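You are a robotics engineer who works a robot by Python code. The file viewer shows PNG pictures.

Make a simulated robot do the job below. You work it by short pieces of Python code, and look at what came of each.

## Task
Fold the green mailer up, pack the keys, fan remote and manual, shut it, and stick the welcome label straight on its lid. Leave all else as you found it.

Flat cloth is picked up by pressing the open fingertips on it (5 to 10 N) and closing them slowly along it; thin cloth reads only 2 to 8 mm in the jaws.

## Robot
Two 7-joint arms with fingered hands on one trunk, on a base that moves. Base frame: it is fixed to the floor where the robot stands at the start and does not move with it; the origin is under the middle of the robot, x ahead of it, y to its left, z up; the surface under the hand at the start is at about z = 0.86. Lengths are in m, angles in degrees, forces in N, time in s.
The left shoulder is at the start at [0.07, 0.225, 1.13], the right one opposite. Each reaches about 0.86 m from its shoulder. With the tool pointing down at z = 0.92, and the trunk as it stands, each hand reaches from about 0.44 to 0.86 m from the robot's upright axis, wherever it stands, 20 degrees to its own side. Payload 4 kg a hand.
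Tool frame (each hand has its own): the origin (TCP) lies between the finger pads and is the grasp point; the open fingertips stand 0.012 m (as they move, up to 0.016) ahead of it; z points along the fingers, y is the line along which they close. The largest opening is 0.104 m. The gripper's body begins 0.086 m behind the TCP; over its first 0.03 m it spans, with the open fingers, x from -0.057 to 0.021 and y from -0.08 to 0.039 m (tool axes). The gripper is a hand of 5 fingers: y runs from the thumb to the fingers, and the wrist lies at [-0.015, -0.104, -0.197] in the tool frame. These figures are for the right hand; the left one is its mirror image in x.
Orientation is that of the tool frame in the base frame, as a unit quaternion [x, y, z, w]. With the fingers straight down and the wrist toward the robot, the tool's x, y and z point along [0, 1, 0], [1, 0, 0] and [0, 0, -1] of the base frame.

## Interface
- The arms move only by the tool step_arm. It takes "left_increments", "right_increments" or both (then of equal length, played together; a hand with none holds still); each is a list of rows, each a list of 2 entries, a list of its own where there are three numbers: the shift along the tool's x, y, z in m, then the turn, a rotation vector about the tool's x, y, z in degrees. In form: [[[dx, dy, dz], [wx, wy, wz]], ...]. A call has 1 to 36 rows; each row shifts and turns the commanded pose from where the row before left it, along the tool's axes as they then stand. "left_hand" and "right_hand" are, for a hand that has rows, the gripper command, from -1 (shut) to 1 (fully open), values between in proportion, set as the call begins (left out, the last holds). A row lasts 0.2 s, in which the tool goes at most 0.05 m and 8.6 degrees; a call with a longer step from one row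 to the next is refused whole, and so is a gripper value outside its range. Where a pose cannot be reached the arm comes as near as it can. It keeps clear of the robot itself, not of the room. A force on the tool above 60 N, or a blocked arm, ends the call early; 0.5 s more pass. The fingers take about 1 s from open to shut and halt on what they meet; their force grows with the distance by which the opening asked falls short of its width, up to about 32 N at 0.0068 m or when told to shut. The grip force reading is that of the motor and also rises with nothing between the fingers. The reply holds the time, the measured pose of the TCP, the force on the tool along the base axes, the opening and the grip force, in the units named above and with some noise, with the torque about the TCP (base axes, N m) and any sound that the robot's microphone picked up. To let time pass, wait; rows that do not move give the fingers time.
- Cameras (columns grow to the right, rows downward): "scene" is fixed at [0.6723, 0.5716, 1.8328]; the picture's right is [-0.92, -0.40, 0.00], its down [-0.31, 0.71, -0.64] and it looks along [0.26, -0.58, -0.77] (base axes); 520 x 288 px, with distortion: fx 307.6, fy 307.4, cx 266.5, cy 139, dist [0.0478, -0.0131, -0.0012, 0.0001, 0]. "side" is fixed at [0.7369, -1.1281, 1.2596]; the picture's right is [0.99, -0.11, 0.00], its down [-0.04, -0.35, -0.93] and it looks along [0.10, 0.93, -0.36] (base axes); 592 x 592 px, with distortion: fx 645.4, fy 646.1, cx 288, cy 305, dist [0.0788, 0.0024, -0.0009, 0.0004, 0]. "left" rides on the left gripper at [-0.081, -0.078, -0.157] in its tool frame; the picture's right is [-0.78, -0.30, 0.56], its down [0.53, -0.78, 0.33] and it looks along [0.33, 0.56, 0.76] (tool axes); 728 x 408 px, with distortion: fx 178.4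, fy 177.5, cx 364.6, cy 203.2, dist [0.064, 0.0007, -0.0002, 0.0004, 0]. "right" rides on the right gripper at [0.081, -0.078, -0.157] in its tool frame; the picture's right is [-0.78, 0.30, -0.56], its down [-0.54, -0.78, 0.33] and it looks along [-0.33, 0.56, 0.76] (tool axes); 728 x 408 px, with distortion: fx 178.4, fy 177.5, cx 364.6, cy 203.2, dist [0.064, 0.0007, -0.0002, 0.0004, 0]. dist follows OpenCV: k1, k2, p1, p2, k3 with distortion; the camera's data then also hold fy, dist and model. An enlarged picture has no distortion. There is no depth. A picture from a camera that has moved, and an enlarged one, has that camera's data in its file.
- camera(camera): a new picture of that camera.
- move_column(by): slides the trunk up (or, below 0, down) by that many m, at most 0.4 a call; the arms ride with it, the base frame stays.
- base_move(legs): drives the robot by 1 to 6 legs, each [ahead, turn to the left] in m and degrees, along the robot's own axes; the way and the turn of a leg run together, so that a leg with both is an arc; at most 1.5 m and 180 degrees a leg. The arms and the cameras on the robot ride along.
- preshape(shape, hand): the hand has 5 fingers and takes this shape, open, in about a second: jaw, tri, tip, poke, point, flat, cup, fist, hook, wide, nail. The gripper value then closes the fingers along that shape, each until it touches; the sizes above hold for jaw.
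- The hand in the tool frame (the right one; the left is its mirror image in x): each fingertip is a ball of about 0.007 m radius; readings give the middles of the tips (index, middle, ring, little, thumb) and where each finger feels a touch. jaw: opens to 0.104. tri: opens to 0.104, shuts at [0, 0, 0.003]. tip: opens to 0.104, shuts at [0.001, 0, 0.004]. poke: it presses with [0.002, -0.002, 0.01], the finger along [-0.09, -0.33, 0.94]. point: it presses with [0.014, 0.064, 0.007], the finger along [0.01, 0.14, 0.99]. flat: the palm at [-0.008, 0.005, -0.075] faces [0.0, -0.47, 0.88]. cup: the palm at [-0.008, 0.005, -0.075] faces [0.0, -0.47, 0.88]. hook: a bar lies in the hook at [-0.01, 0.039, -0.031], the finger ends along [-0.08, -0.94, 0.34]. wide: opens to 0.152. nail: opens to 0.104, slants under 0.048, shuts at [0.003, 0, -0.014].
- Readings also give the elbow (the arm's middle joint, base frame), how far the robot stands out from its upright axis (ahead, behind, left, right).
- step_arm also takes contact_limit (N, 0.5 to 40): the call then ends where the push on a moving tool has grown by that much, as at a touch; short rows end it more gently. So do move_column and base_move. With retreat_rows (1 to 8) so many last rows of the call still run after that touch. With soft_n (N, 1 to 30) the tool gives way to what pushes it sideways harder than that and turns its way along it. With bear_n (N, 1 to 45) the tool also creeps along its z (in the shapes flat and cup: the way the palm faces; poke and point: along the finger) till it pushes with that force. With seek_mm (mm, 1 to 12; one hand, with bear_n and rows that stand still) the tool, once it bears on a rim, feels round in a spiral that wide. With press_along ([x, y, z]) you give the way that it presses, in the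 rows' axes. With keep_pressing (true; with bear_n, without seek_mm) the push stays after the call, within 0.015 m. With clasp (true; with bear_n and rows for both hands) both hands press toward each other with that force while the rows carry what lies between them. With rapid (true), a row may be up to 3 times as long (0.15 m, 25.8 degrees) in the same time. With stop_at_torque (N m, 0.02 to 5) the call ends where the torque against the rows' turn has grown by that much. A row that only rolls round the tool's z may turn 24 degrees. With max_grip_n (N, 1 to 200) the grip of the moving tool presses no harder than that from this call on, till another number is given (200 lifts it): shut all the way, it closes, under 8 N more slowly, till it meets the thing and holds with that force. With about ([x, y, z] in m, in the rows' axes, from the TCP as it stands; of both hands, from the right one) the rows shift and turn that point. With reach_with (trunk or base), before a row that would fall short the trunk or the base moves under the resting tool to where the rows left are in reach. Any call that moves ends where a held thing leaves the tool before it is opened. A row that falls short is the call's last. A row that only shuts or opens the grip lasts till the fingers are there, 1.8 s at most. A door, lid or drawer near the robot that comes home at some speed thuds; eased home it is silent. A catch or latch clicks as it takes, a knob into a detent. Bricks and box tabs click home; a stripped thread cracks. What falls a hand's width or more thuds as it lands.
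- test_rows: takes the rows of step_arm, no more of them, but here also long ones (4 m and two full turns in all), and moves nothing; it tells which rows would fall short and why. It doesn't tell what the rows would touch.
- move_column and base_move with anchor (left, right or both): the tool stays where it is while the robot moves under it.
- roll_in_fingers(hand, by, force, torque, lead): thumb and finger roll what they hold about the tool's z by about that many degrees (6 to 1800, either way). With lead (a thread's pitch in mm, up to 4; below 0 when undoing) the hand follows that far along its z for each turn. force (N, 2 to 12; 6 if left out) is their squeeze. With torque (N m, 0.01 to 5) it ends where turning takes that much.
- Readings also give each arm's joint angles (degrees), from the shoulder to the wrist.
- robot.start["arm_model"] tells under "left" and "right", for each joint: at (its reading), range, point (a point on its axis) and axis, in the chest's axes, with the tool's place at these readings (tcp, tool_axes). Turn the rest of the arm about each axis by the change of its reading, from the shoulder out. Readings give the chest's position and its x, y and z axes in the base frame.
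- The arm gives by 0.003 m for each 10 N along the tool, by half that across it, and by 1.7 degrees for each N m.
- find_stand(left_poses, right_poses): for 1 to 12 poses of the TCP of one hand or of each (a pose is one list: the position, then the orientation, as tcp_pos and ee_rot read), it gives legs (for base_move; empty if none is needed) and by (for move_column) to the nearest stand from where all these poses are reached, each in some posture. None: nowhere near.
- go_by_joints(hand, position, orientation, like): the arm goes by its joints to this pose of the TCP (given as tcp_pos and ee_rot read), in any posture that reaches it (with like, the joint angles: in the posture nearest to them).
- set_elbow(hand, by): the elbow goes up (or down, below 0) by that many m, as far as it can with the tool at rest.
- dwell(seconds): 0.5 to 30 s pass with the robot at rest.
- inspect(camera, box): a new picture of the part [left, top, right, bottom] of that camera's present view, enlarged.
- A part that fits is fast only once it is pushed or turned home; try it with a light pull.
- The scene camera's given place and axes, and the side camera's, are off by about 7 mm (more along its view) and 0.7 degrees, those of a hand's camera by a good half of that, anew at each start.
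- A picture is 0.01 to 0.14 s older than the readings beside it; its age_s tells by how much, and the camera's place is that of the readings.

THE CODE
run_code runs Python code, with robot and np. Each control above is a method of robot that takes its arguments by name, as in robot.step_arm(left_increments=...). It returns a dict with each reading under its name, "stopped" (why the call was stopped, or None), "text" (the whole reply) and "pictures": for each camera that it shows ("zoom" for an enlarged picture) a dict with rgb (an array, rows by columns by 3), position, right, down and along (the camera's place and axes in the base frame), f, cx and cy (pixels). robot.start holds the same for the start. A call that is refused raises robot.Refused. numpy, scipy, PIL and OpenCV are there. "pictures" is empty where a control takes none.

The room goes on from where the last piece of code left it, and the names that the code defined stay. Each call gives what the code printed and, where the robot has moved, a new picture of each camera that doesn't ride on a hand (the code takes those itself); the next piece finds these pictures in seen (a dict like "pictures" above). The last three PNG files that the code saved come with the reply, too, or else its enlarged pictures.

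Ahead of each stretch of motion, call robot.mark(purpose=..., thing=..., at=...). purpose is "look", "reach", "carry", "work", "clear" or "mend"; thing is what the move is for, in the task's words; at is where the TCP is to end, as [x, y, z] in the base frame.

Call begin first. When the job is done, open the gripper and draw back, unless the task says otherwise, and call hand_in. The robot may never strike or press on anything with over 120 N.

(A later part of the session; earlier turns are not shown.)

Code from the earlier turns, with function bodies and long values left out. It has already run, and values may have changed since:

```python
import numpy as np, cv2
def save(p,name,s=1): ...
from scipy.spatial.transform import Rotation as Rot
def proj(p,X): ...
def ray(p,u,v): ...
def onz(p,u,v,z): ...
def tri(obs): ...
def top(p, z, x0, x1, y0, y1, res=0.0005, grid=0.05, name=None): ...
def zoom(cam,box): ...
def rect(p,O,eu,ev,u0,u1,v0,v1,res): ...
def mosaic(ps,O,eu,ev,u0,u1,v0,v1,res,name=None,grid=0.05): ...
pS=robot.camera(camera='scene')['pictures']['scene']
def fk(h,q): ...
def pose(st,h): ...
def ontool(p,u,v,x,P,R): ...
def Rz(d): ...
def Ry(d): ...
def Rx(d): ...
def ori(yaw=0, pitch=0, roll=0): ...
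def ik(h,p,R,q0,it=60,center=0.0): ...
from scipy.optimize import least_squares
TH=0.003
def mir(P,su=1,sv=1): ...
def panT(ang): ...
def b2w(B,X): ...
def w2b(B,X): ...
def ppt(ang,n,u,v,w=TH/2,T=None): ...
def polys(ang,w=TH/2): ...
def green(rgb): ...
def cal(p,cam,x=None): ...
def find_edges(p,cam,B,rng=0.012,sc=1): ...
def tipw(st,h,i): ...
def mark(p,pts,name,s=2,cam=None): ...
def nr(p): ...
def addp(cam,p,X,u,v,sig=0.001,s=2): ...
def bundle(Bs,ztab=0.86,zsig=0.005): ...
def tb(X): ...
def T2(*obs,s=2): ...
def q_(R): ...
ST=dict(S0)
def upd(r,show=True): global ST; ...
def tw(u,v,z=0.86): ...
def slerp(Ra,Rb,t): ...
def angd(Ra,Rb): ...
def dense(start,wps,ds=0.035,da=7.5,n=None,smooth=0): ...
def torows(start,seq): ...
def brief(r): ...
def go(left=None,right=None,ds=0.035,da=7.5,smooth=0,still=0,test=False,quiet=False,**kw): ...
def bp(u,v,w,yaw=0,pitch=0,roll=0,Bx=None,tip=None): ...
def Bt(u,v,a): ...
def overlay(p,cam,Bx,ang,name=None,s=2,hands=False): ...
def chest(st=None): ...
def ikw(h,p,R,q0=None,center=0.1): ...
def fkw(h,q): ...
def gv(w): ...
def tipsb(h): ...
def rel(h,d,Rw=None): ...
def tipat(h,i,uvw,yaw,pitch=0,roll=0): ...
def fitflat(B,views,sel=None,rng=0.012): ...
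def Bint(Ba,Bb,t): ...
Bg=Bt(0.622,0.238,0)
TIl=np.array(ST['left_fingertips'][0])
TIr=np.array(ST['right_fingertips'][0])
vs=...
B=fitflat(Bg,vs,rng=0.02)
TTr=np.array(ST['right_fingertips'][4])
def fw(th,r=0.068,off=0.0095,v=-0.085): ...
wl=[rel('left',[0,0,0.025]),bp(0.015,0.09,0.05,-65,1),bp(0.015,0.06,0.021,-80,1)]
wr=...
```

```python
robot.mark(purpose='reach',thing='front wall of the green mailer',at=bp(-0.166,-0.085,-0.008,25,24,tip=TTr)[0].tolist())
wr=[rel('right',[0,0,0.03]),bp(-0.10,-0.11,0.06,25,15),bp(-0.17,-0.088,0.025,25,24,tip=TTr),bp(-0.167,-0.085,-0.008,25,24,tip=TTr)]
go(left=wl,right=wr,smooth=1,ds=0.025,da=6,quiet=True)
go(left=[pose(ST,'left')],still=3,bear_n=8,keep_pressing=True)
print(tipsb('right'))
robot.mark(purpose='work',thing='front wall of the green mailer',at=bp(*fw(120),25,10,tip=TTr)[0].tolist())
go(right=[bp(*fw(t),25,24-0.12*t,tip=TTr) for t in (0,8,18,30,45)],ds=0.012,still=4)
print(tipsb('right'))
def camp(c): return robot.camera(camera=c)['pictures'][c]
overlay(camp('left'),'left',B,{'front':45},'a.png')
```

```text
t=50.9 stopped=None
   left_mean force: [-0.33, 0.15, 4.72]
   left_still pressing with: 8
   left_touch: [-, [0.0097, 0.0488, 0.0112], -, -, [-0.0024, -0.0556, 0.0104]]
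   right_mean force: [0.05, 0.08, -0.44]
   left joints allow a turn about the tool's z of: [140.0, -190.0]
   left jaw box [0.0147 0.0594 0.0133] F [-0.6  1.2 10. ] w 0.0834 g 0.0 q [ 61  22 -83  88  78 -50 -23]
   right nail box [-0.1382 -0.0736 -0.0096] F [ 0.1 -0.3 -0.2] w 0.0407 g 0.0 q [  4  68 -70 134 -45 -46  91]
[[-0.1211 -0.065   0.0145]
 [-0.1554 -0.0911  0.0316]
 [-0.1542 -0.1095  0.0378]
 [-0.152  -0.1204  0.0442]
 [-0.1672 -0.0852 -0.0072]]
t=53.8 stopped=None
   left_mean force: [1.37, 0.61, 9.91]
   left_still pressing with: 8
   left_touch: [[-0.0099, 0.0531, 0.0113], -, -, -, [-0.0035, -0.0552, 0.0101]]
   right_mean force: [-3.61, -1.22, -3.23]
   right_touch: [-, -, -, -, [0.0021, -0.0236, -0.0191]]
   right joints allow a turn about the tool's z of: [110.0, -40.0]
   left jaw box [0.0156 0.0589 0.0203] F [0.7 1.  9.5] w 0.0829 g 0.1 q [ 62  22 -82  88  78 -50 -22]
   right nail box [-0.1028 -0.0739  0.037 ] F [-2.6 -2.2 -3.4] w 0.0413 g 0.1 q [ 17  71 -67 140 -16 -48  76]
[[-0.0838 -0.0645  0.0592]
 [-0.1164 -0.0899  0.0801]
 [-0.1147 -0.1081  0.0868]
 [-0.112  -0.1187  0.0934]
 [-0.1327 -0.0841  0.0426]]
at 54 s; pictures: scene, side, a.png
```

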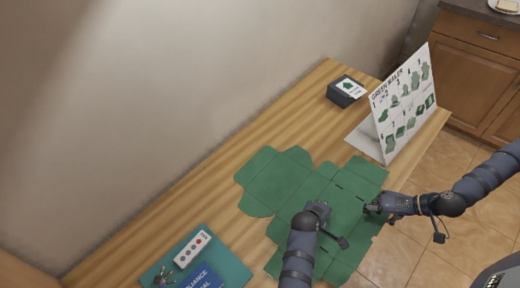

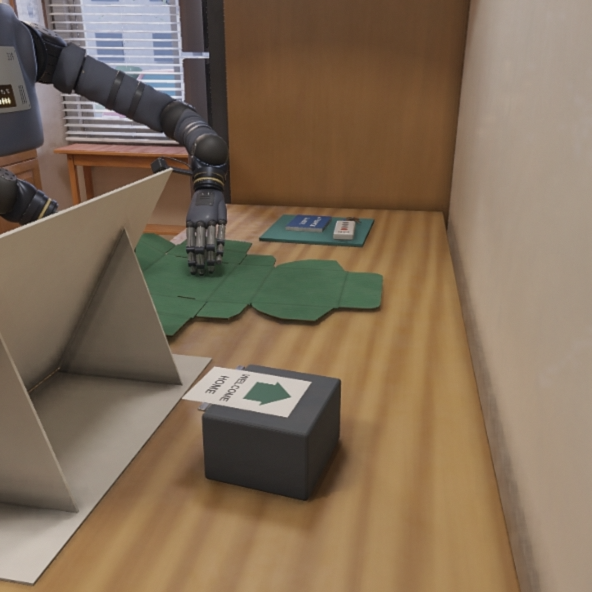

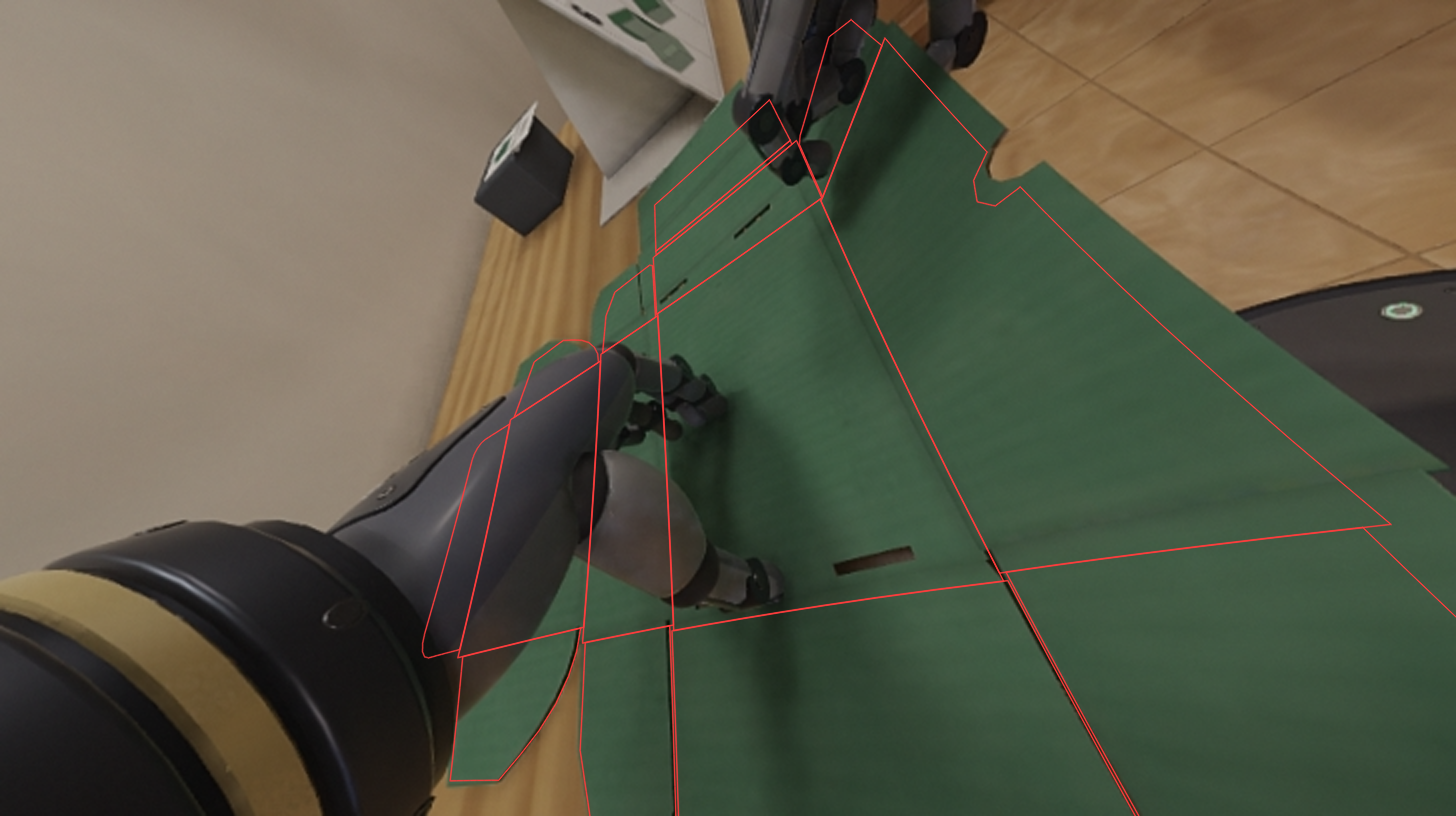

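```python
go(left=[pose(ST,'left')],still=5,bear_n=26,keep_pressing=True)
print(ST['left_fingertips'])
go(right=[bp(*fw(t,v=v),yw,24-0.12*t,tip=TTr) for t,v,yw in ((55,-0.078,22),(67,-0.07,18),(79,-0.063,15),(90,-0.06,12))],ds=0.012,still=4)
print(tipsb('right'))
overlay(camp('left'),'left',B,{'front':90},'a.png')
overlay(zoom('scene',[220,130,420,288]),'scene',B,{'front':90},'b.png');
```

```text
t=55.5 stopped=None
   left_mean force: [-0.27, 0.75, 18.91]
   left_still pressing with: 26
   left_touch: [-, [0.009, 0.0484, 0.0115], -, -, [-0.0038, -0.0575, 0.0092]]
   right_mean force: [-0.98, -1.0, -4.58]
   right_touch: [-, -, -, -, [0.0029, -0.0228, -0.0191]]
   left joints allow a turn about the tool's z of: [110.0, -130.0]
   left jaw box [0.0155 0.0543 0.0145] F [-0.9  0.5 24.8] w 0.082 g 0.0 q [ 61  22 -82  87  77 -49 -23]
   right nail box [-0.1036 -0.0741  0.0365] F [-0.4 -0.3 -3.7] w 0.0416 g 0.0 q [ 17  70 -67 140 -16 -48  76]
[[-0.0057, 0.0498, 0.0032], [0.0105, 0.0483, 0.0034], [0.0271, 0.0491, -0.0002], [0.0425, 0.0501, -0.0152], [0.0008, -0.0512, 0.0031]]
t=58.1 stopped=None
   left_mean force: [0.09, 4.35, 26.76]
   left_still pressing with: 26
   left_touch: [-, [0.0075, 0.0498, 0.0115], -, -, [-0.0034, -0.0564, 0.0091]]
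   right_mean force: [-3.67, -0.69, -0.77]
   right_touch: [-, -, -, -, [0.0028, -0.0224, -0.0103]]
   right joints allow a turn about the tool's z of: [50.0, -290.0]
   left jaw box [0.0143 0.0577 0.0138] F [-1.4  4.2 26.4] w 0.0831 g 0.1 q [ 61  22 -82  87  78 -50 -23]
   right nail box [-0.0592 -0.053   0.0627] F [-3.  -2.1 -0.4] w 0.0416 g 0.1 q [ 29  57 -65 139   3 -72  69]
[[-0.0367 -0.0473  0.0827]
 [-0.0718 -0.0644  0.1075]
 [-0.0734 -0.0823  0.115 ]
 [-0.0724 -0.0931  0.1218]
 [-0.0899 -0.0548  0.0718]]
at 58 s; pictures: scene, side, a.png, b.png
```

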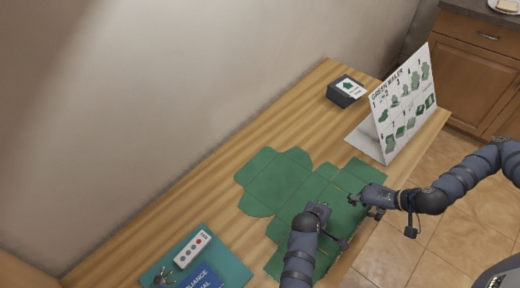

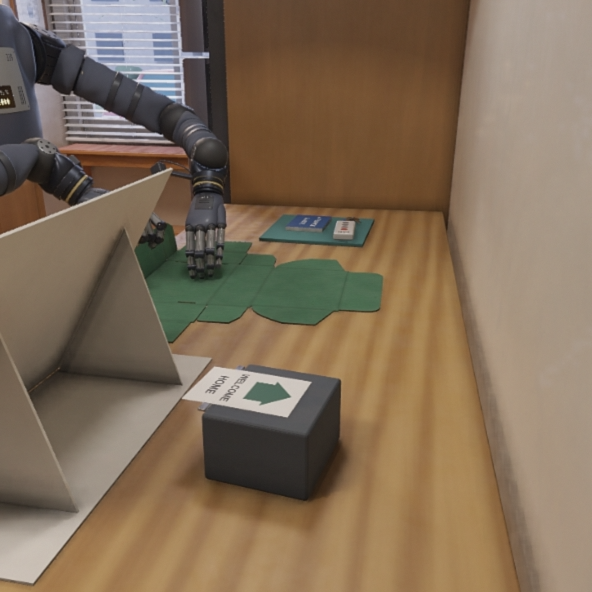

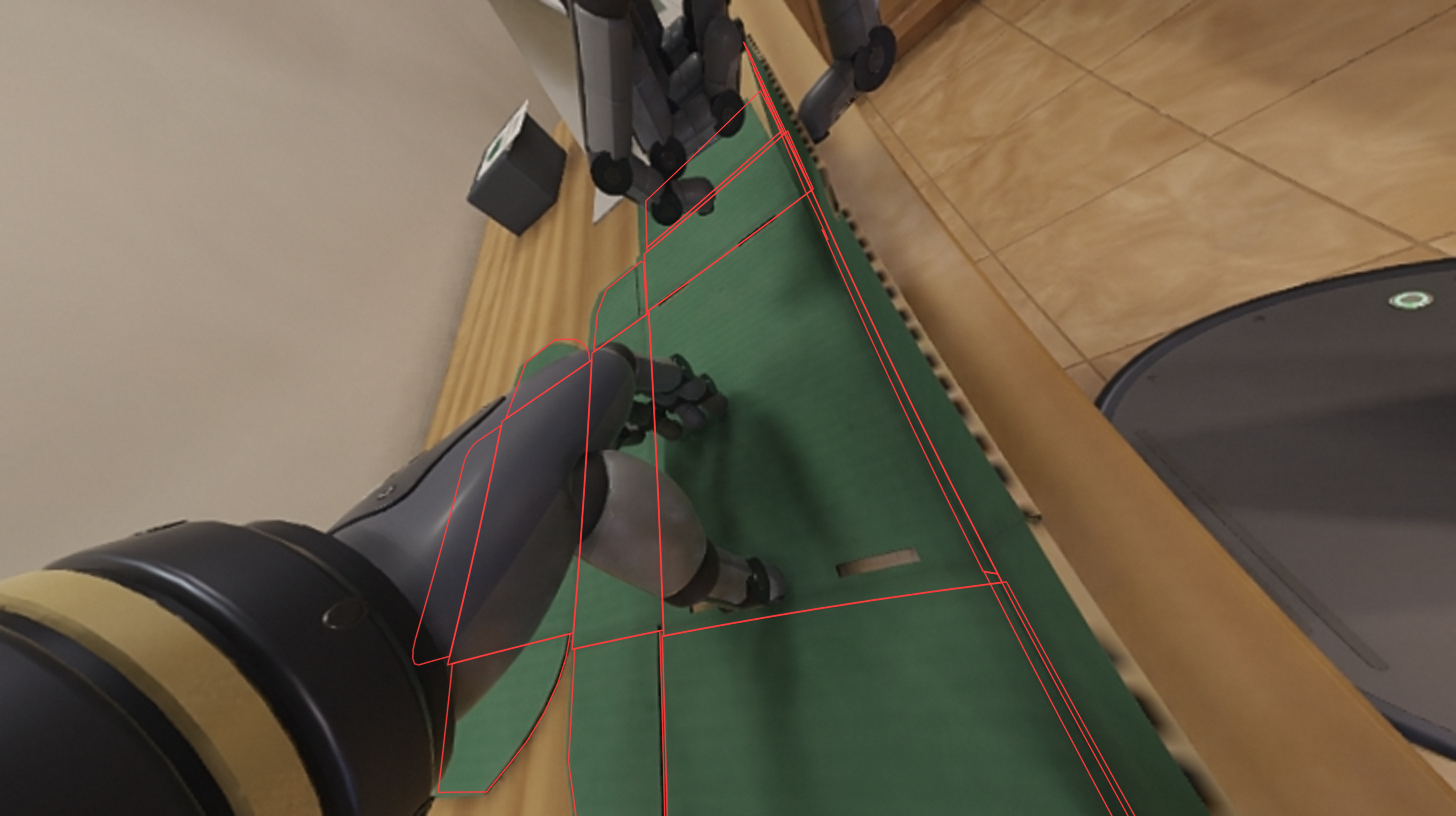

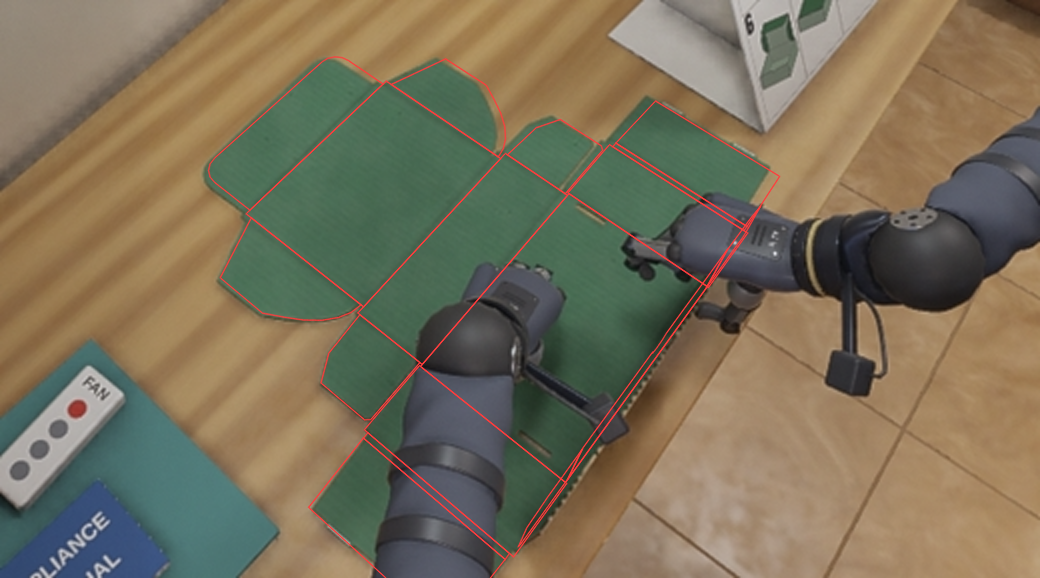

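```python
print('ori err',np.degrees(Rot.from_matrix(bp(0,0,0,12,24-10.8)[1].T@pose(ST,'right')[1]).as_rotvec()))
B=fitflat(B,[('scene',zoom('scene',[225,138,335,220])),('scene',zoom('scene',[235,200,345,288])),('scene',zoom('scene',[310,140,420,220]))],sel=lambda e:e[0]>-0.075)
go(right=[bp(*fw(t,r=0.064,v=-0.06),10,12,tip=TTr) for t in (96,108,118,126)],ds=0.012,still=4)
print(tipsb('right'))
pa=camp('left'); overlay(pa,'left',B,{'front':123},'a.png')
go(right=[bp(*fw(t,r=0.064,v=-0.06),10,12,tip=TTr) for t in (110,95,80,68)],ds=0.015,still=3)
print(tipsb('right'))
pb=camp('left'); overlay(pb,'left',B,{'front':90},'b.png');
```

```text
ori err [ 0.0238 -0.1391 -0.572 ]
fit [  0.6694   0.0574   0.86   -15.8244] table frame [0.6276 0.2397 0.86  ] 0.17561665371537494 n 68 med 0.3645244904251707
t=60.5 stopped=None
   left_mean force: [1.2, 2.37, 26.44]
   left_still pressing with: 26
   left_touch: [-, [0.0089, 0.0507, 0.0123], -, -, [-0.0044, -0.0557, 0.0099]]
   right_mean force: [-3.26, 0.97, 0.71]
   right_touch: [-, -, -, -, [0.0009, -0.0223, -0.0067]]
   right joints allow a turn about the tool's z of: [60.0, -260.0]
   left jaw box [0.0129 0.058  0.0135] F [ 1.8  2.3 25.9] w 0.0823 g 0.1 q [ 61  22 -82  87  77 -49 -23]
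   right nail box [-0.0158 -0.0566  0.0519] F [-3.4  0.7 -0.4] w 0.0406 g 0.0 q [ 33  54 -64 130   9 -68  67]
[[ 0.0075 -0.052   0.0714]
 [-0.0279 -0.0672  0.0971]
 [-0.0302 -0.0851  0.1046]
 [-0.0297 -0.0959  0.1114]
 [-0.0468 -0.0572  0.0606]]
t=63.7 stopped=None
   left_mean force: [0.43, 0.92, 26.16]
   left_still pressing with: 26
   left_touch: [-, [0.0089, 0.05, 0.0122], -, -, [-0.0042, -0.0565, 0.0097]]
   right_mean force: [-0.31, 0.09, 0.08]
   right_touch: [-, -, -, -, [0.0006, -0.0221, -0.0164]]
   right joints allow a turn about the tool's z of: [80.0, -300.0]
   left jaw box [0.0134 0.0572 0.0132] F [ 0.6  1.3 25.7] w 0.0847 g 0.1 q [ 61  22 -82  87  77 -50 -23]
   right nail box [-0.0778 -0.0587  0.0458] F [-0.9  0.8  0.5] w 0.0406 g 0.0 q [ 25  58 -66 139  -1 -71  71]
[[-0.0546 -0.0539  0.0653]
 [-0.09   -0.0694  0.0909]
 [-0.0922 -0.0873  0.0984]
 [-0.0915 -0.0981  0.1053]
 [-0.1093 -0.0618  0.0547]]
at 64 s; pictures: scene, side, a.png, b.png
```

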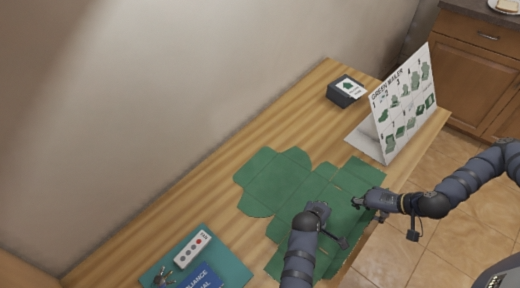

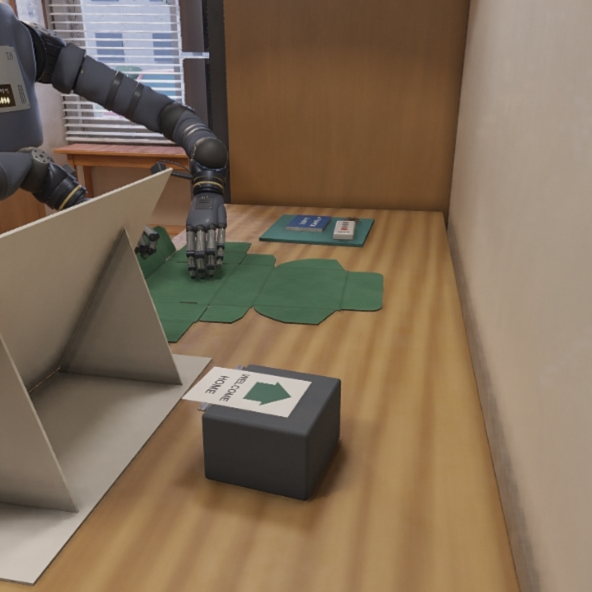

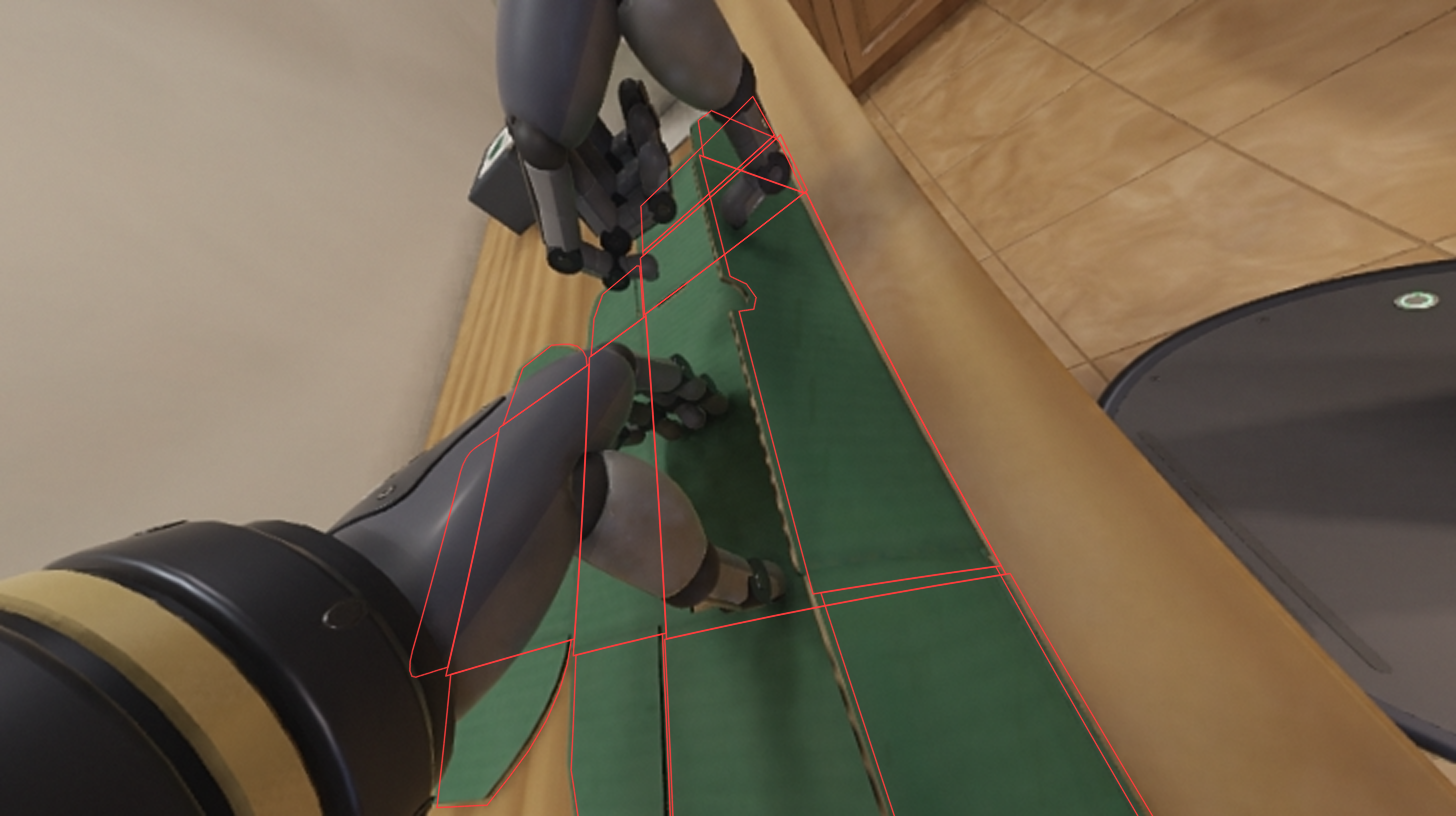

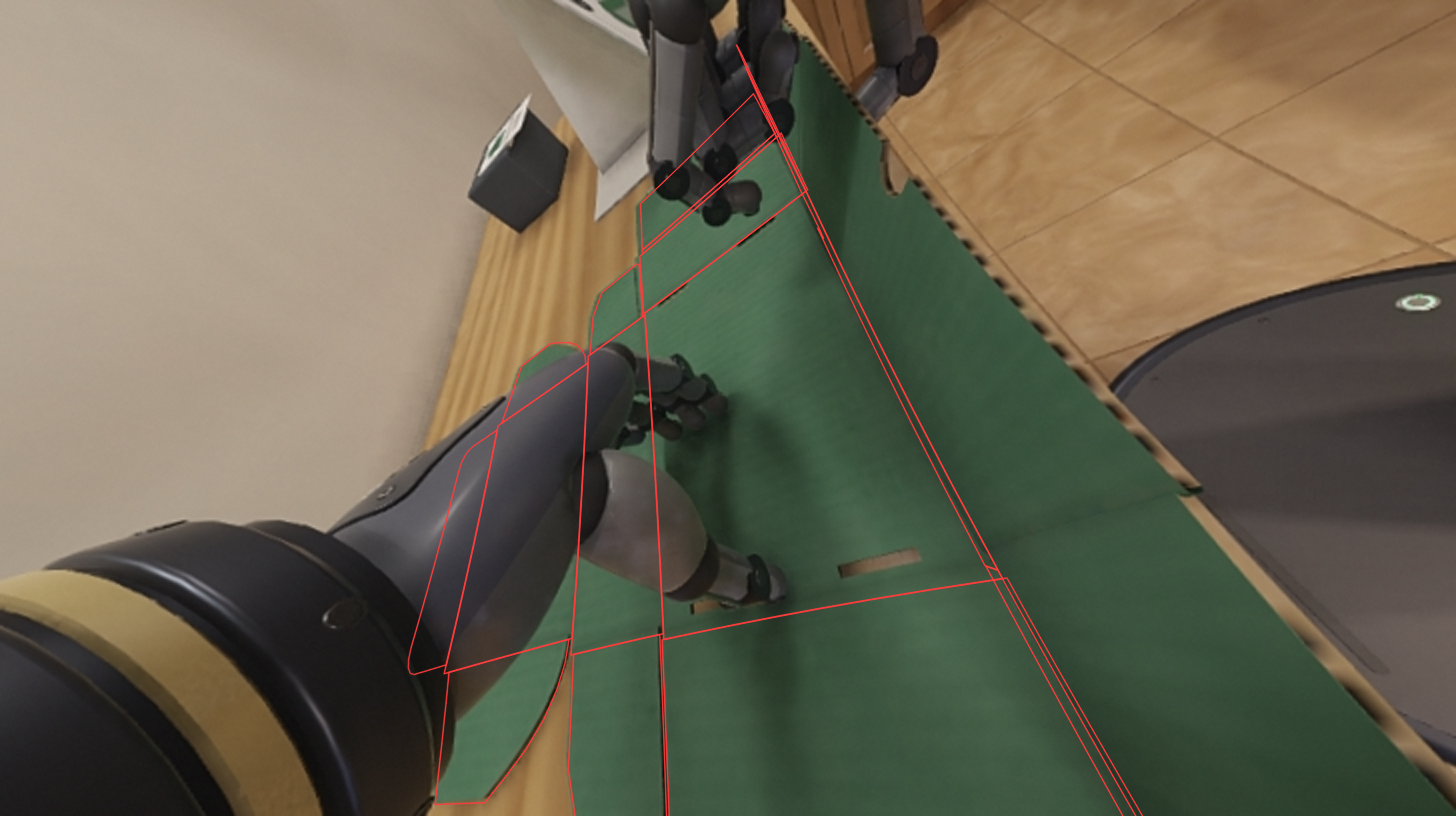

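```python
go(left=[pose(ST,'left')],still=3,bear_n=2,quiet=True)
go(left=[rel('left',[0.003,0,0.005]),rel('left',[0.022,0,0.005]),rel('left',[0.024,0,0.001])],ds=0.012,quiet=True)
go(left=[pose(ST,'left')],still=4,bear_n=22,keep_pressing=True,quiet=True)
go(right=[bp(*fw(t,r=0.064,v=-0.06),10,10,tip=TTr) for t in (82,96,110,124,136,146,153)],ds=0.02,still=4)
print(tipsb('right'))
pa=camp('left'); overlay(pa,'left',B,{'front':152},'a.png')
go(right=[bp(*fw(t,r=0.064,v=-0.06),10,10,tip=TTr) for t in (140,125,110,95,82,74)],ds=0.02,still=3)
print(tipsb('right'))
pb=camp('left'); overlay(pb,'left',B,{'front':90},'b.png');
```

```text
t=70.5 stopped=None
   left_mean force: [2.41, 1.59, 20.49]
   left_still pressing with: 22
   left_touch: [-, [0.0079, 0.0533, 0.0126], -, -, [-0.0027, -0.0565, 0.0106]]
   right_mean force: [-12.04, -0.06, 13.98]
   right_touch: [-, -, -, -, [-0.0019, -0.0222, -0.0072]]
   right joints allow a turn about the tool's z of: [90.0, -240.0]
   left jaw box [0.0367 0.0585 0.0141] F [ 2.8  1.6 21. ] w 0.0823 g 0.1 q [ 61  20 -81  81  80 -50 -28]
   right nail box [ 0.0033 -0.0576  0.0369] F [-12.   -3.1  13.9] w 0.0405 g 0.1 q [ 34  52 -62 124  13 -66  62]
[[ 0.0272 -0.0527  0.0556]
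 [-0.0071 -0.0683  0.0825]
 [-0.009  -0.0862  0.0901]
 [-0.008  -0.097   0.0969]
 [-0.0268 -0.0627  0.048 ]]
t=72.8 stopped=None
   left_mean force: [0.53, 0.11, 22.84]
   left_still pressing with: 22
   left_touch: [-, [0.009, 0.051, 0.0119], -, -, [-0.0035, -0.0562, 0.0094]]
   right_mean force: [0.08, 0.06, 0.22]
   right joints allow a turn about the tool's z of: [50.0, -290.0]
   left jaw box [0.0375 0.0583 0.0136] F [ 0.4  1.2 22.1] w 0.0823 g 0.0 q [ 61  20 -81  81  81 -50 -28]
   right nail box [-0.0714 -0.055   0.0425] F [-0.7  1.1  0. ] w 0.0406 g 0.2 q [ 27  56 -64 137   4 -72  69]
[[-0.0475 -0.0502  0.0612]
 [-0.082  -0.0657  0.088 ]
 [-0.0839 -0.0835  0.0957]
 [-0.083  -0.0943  0.1025]
 [-0.1015 -0.0594  0.0522]]
at 73 s; pictures: scene, side, a.png, b.png
```

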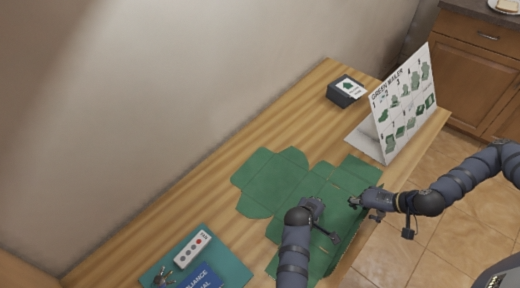

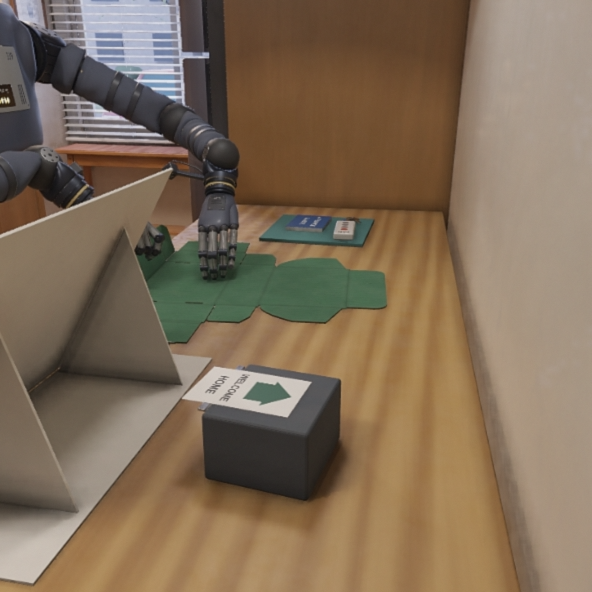

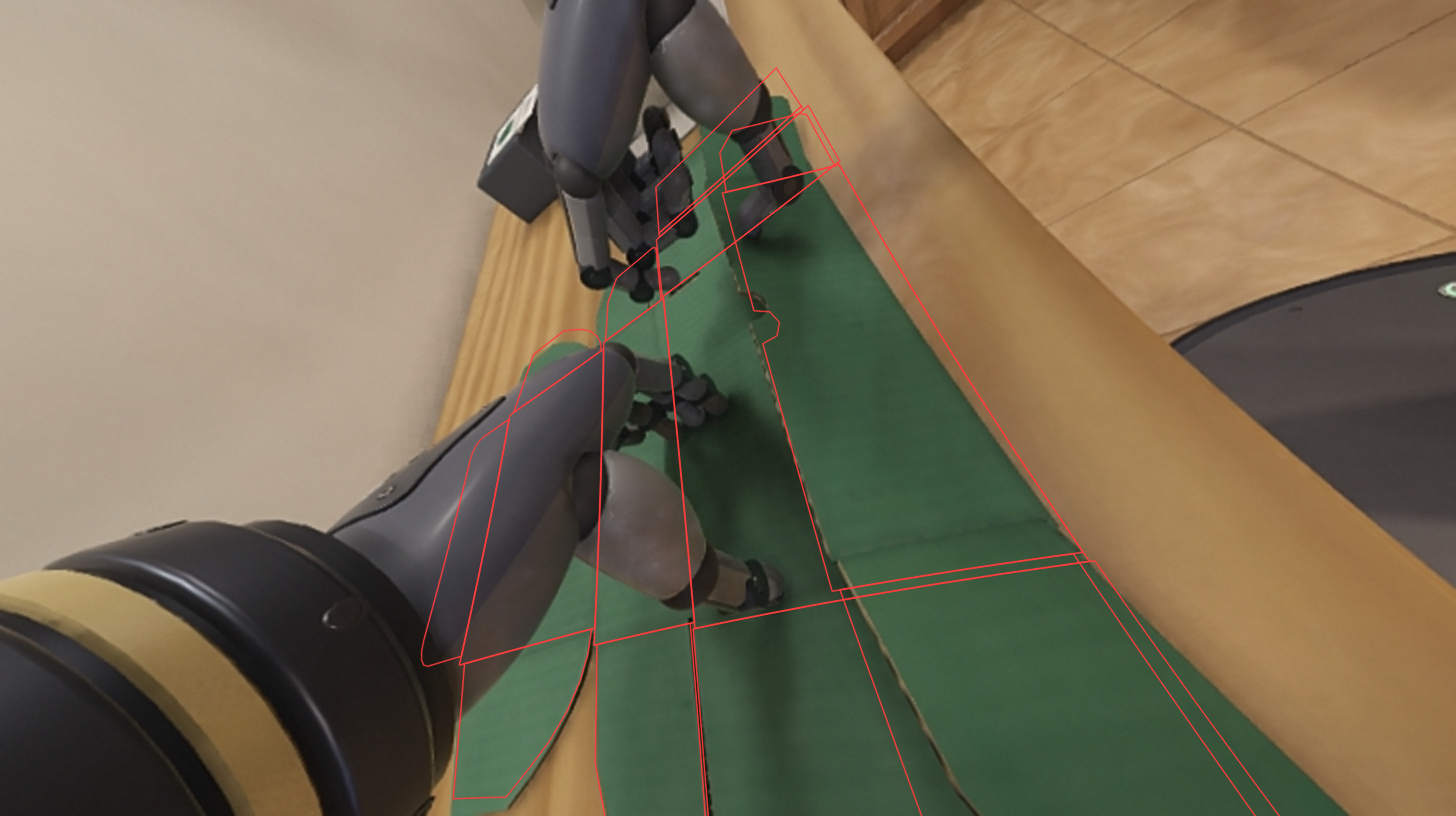

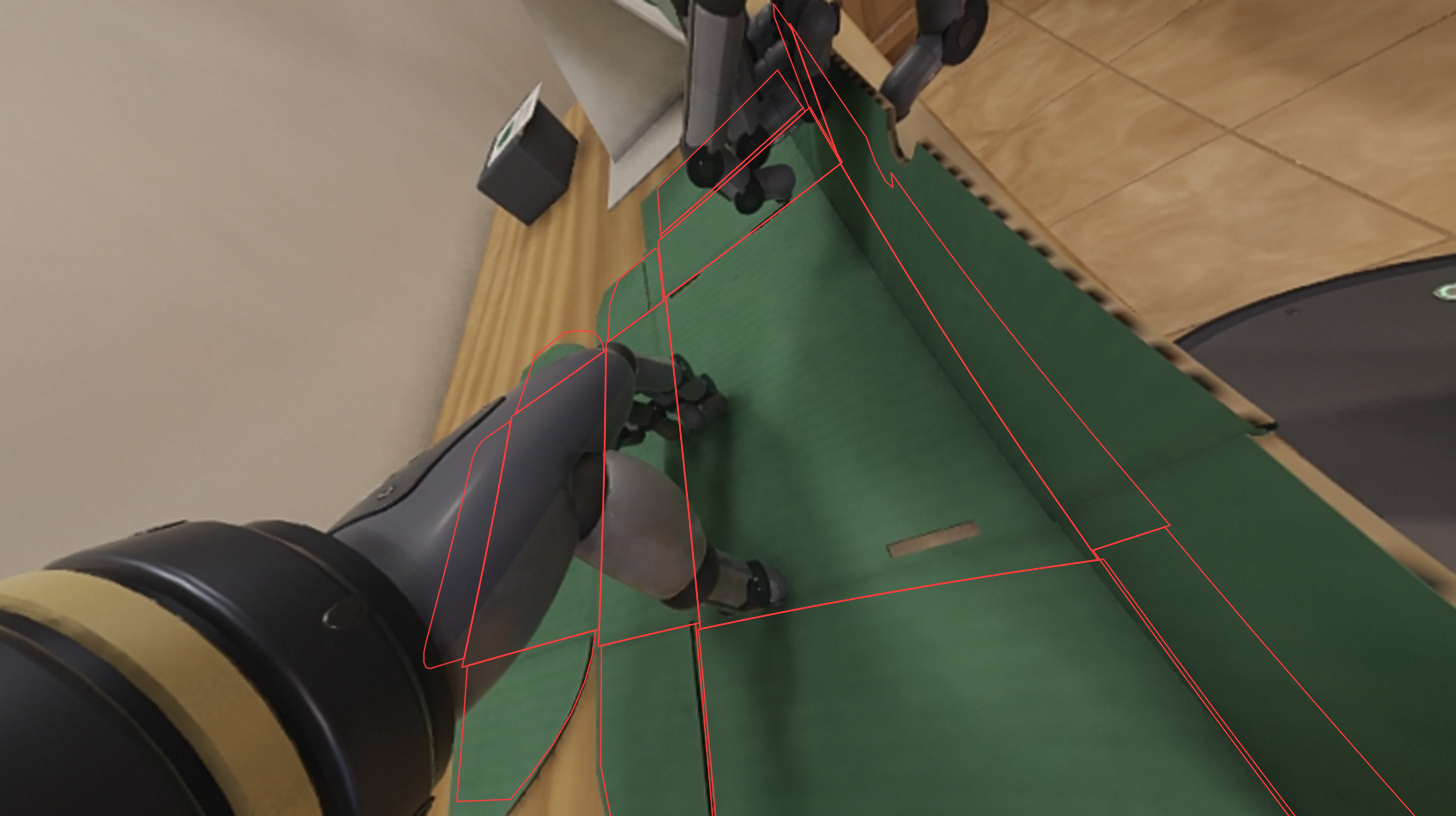

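```python
B=fitflat(B+[0.008,0,0,2],[('scene',zoom('scene',[220,138,335,220])),('scene',zoom('scene',[235,200,345,288])),('scene',zoom('scene',[310,140,420,220]))],sel=lambda e:e[0]>-0.075,rng=0.02)
def fitpts(obs,B,ang,free,freeB=False,s=2):
    ang=dict(ang)
    def un(x):
        a=dict(ang); a.update(zip(free,x)); Bx=np.array(B,float)
        if freeB: Bx[[0,1,3]]=x[len(free):]
        return a,Bx
    def res(x):
        a,Bx=un(x); T=panT(a); r=[]
        for cam,p,(px,py),n,u,v,w in obs:
            pc=cal(p,cam); X=b2w(Bx,ppt(a,n,u,v,w,T)); d=ray(pc,px/s-.5,py/s-.5); r+=list(np.cross(X-pc['position'],d)*1000)
        return np.array(r)
    x0=[ang.get(f,0) for f in free]+(list(np.array(B)[[0,1,3]]) if freeB else [])
    o=least_squares(res,x0,x_scale='jac'); a,Bx=un(o.x)
    print({f:round(a[f],1) for f in free},Bx,'res mm',np.linalg.norm(o.fun.reshape(-1,3),axis=1).round(1)); return a,Bx
fitpts([('left',pb,(1275,427),'front',-0.152,0.1165,TH/2),('left',pb,(922,143),'front',-0.152,0.011,TH/2),('left',pb,(1056,521),'floor',-0.0755,0.1165,TH),('left',pb,(934,538),'floor',-0.0405,0.1128,TH),('left',pb,(692,626),'floor',0.0785,0.1165,TH),('left',pb,(769,216),'floor',-0.0405,-0.1128,TH)],B,{'front':75},['front'])
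fitpts([('left',pa,(833,560),'front',-0.152,0.1165,TH/2),('left',pa,(750,315),'front',-0.152,0.011,TH/2),('left',pa,(1048,518),'floor',-0.0768,0.1165,TH)],B,{'front':135},['front'])
z=zoom('scene',[300,190,400,288]); overlay(z,'scene',B,{'front':72},'a.png');
```

```text
fit [  0.6756   0.0531   0.86   -12.9133] table frame [0.6348 0.2373 0.86  ] 3.0867266844988155 n 69 med 0.2691493173182652
{'front': np.float64(76.3)} [  0.6756   0.0531   0.86   -12.9133] res mm [2.9 1.2 3.  3.5 1.1 2.7]
{'front': np.float64(137.2)} [  0.6756   0.0531   0.86   -12.9133] res mm [3.4 1.  4.3]
at 73 s; pictures: a.png
```

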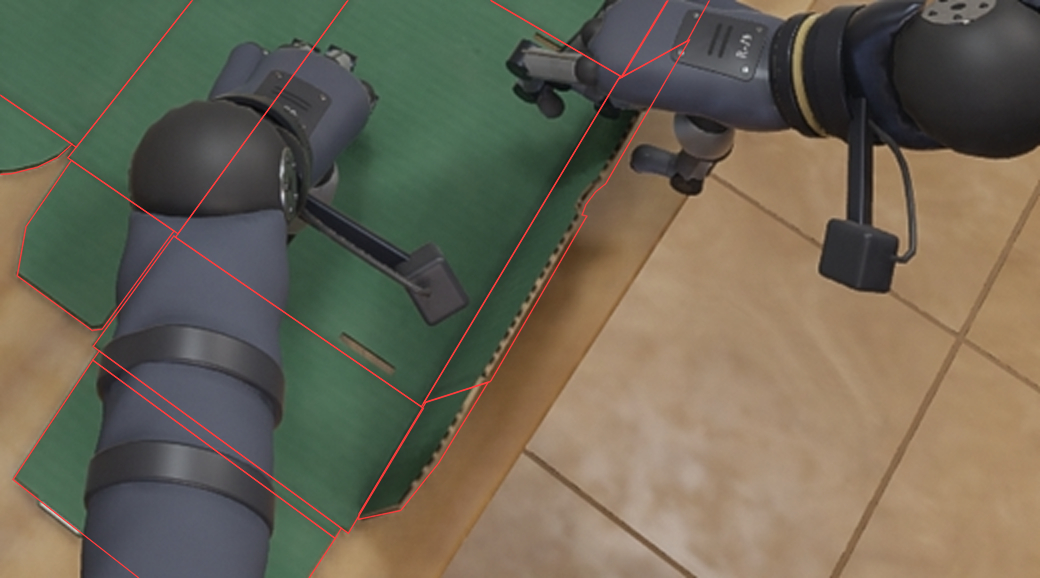

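```python
ANG={'front':76}
PIN=np.array([0.003,0,-0.014])
robot.mark(purpose='reach',thing='front wall of the green mailer',at=bp(*fw(76,0.068,0,-0.06),0,12,tip=PIN)[0].tolist())
go(left=[rel('left',[0,0,0.03]),bp(0.02,0.10,0.10,-55)],right=[bp(*fw(76,0.068,0,-0.06),2,12,tip=PIN)],smooth=1,ds=0.025,quiet=True)
go(right=[pose(ST,'right')],right_hand=-1,max_grip_n=10,still=1)
print(ST['right_fingertips'],tipsb('right'))
Pp,Rp=pose(ST,'right'); GR=(w2b(B,Pp),Rz(B[3]).T@Rp)
zr=zoom('right',[290,185,410,305]); save(zr,'a.png',2)
```

```text
t=77.9 stopped=None
   left_mean force: [0.13, 0.05, -0.06]
   right_mean force: [0.01, -0.05, -0.01]
   right_touch: [[0.0064, -0.0023, -0.0094], -, -, -, [0.0021, -0.0057, -0.015]]
   right joints allow a turn about the tool's z of: [80.0, -300.0]
   left jaw box [0.0192 0.1009 0.0855] F [-0.7  0.2  0.3] w 0.083 g 0.1 q [ 64  30 -78 105  55 -59  23]
   right nail box [-0.0891 -0.0637  0.0544] F [-0.2  0.6  1.1] w 0.0 g 9.9 q [ 24  58 -64 141  -2 -78  74]
[[0.005, 0.0027, -0.0144], [-0.009, -0.0042, -0.0537], [-0.0243, -0.0065, -0.0611], [-0.0359, -0.0087, -0.0676], [0.0032, -0.0113, -0.0145]] [[-0.0896 -0.0586  0.069 ]
 [-0.1041 -0.0729  0.1061]
 [-0.1075 -0.0882  0.113 ]
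 [-0.1106 -0.0999  0.1189]
 [-0.1033 -0.0609  0.0662]]
at 78 s; pictures: scene, side, a.png
```

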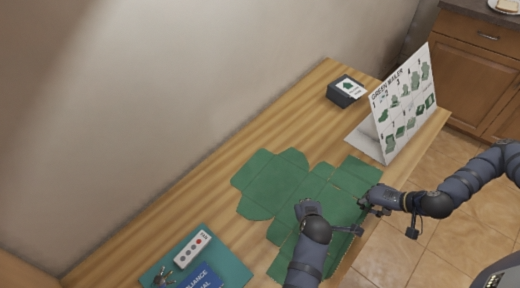

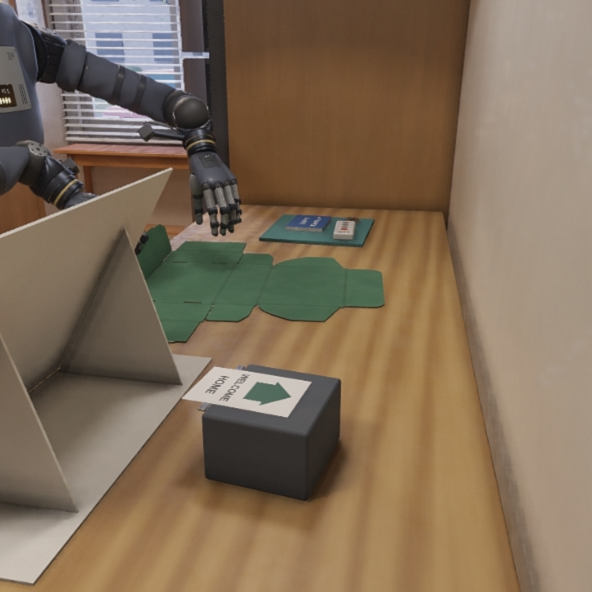

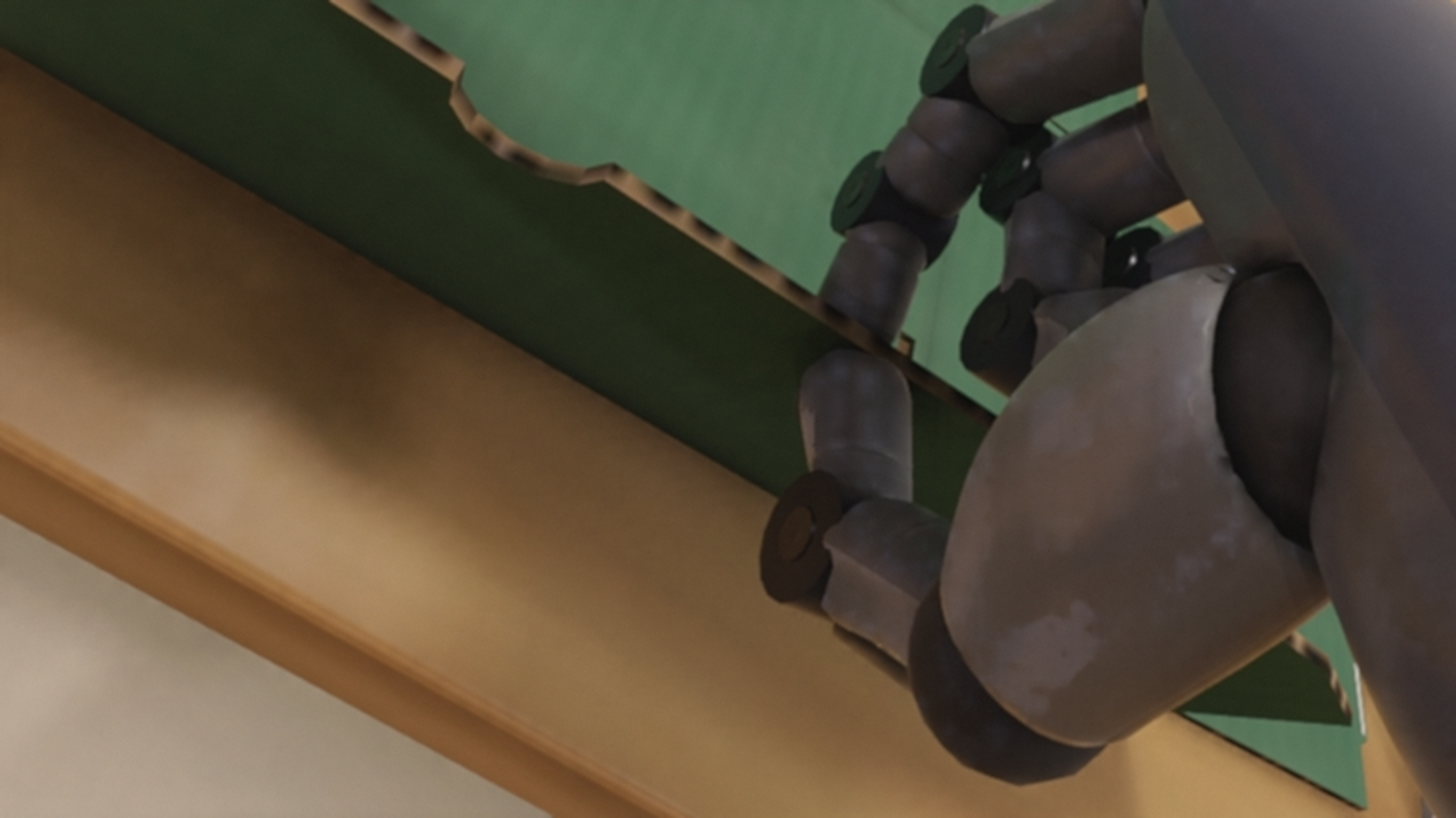

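```python
Bg=Bt(0.542,0.33,0)
robot.mark(purpose='carry',thing='green mailer',at=b2w(Bg,GR[0]).tolist())
r=robot.base_move(legs=[[-0.07,0]]); upd(r,False); brief(r); print(tb([*ST['robot x, y, heading'][:2],0]),ST['robot x, y, heading'])
Bm=Bt(0.552,0.27,1.5)
wr=[(b2w(b,GR[0]),Rz(b[3])@GR[1]) for b in (Bm,Bg)]
go(right=wr,ds=0.012,smooth=2)
def fitnow(Bg,rng=0.02):
    c=proj(cal(pS,'scene'),b2w(Bg,[[0.25,0,0],[0.0,-0.2,0],[0.05,0.17,0]]))
    return fitflat(Bg,[('scene',zoom('scene',[x-65,min(y,245)-42,x+65,min(y,245)+42])) for x,y in c],sel=lambda e:e[0]>-0.075,rng=rng)
B=fitnow(Bg)
overlay(zoom('scene',[210,140,410,288]),'scene',B,ANG,'a.png');
```

```text
t=79.5 stopped=None
   right_touch: [[0.0019, -0.0025, -0.0107], -, -, -, [0.0004, -0.0053, -0.0118]]
   left jaw box [-0.0492  0.1044  0.0848] F [-0.4  0.4  0.7] w 0.083 g 0.1 q [ 64  30 -78 105  55 -59  23]
   right nail box [-0.1592 -0.0613  0.0551] F [-0.2 -0.3  0.4] w 0.0 g 9.8 q [ 24  58 -63 141  -1 -77  74]
[0.0776 0.3363 0.    ] [0.1673, 0.3019, -15.0]
t=81.9 stopped=None
   right_touch: [[0.0082, -0.0019, -0.0097], -, -, -, [0.0007, -0.0046, -0.0123]]
   right joints allow a turn about the tool's z of: [60.0, -330.0]
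   left jaw box [-0.0497  0.1047  0.0852] F [ 0.2 -0.4 -0.2] w 0.083 g 0.0 q [ 64  30 -78 105  56 -59  23]
   right nail box [-0.1796  0.0404  0.0559] F [-0.3 -0.3 -0.6] w 0.0 g 10.1 q [  24   32  -71  138  -14 -100   70]
fit [  0.6099   0.1591   0.86   -22.5521] table frame [0.5424 0.3211 0.86  ] -6.552100712320314 n 55 med 0.4059089523969911
at 82 s; pictures: scene, side, a.png
```

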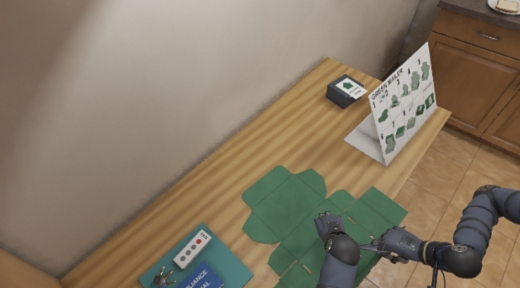

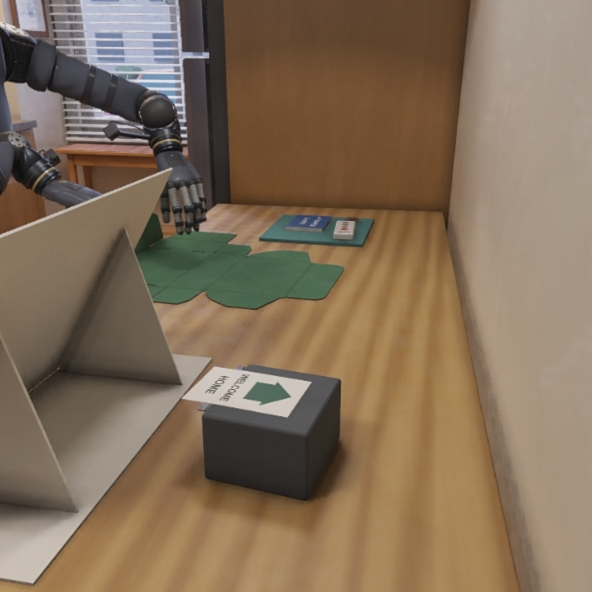

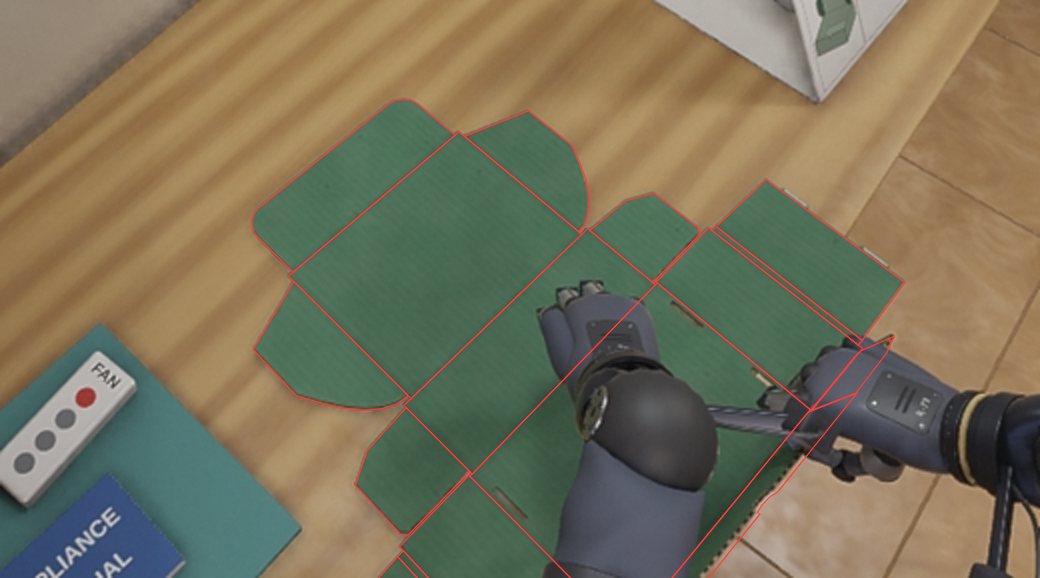

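```python
Pp,Rp=pose(ST,'right'); GR=(w2b(B,Pp),Rz(B[3]).T@Rp)
Bg=Bt(0.542,0.325,1.0)
go(right=[(b2w(Bg,GR[0]),Rz(Bg[3])@GR[1])],ds=0.01,da=2)
B=fitnow(Bg)
overlay(zoom('scene',[210,140,410,288]),'scene',B,ANG,'a.png');
```

```text
t=83.2 stopped=None
   right_touch: [[0.0078, -0.0008, -0.0087], -, -, -, [0.0, -0.0064, -0.0111]]
   right joints allow a turn about the tool's z of: [70.0, -320.0]
   left jaw box [0.034  0.0206 0.0851] F [-0.1  1.5  0.7] w 0.083 g 0.0 q [ 64  30 -78 105  55 -59  23]
   right nail box [-0.0744 -0.071   0.0554] F [-0.  -0.2  0.6] w 0.0 g 9.8 q [ 26  39 -70 139  -8 -90  68]
fit [  0.6127   0.1556   0.86   -18.766 ] table frame [0.546  0.3184 0.86  ] -2.7659870346516513 n 59 med 0.42190600226466035
at 83 s; pictures: scene, side, a.png
```

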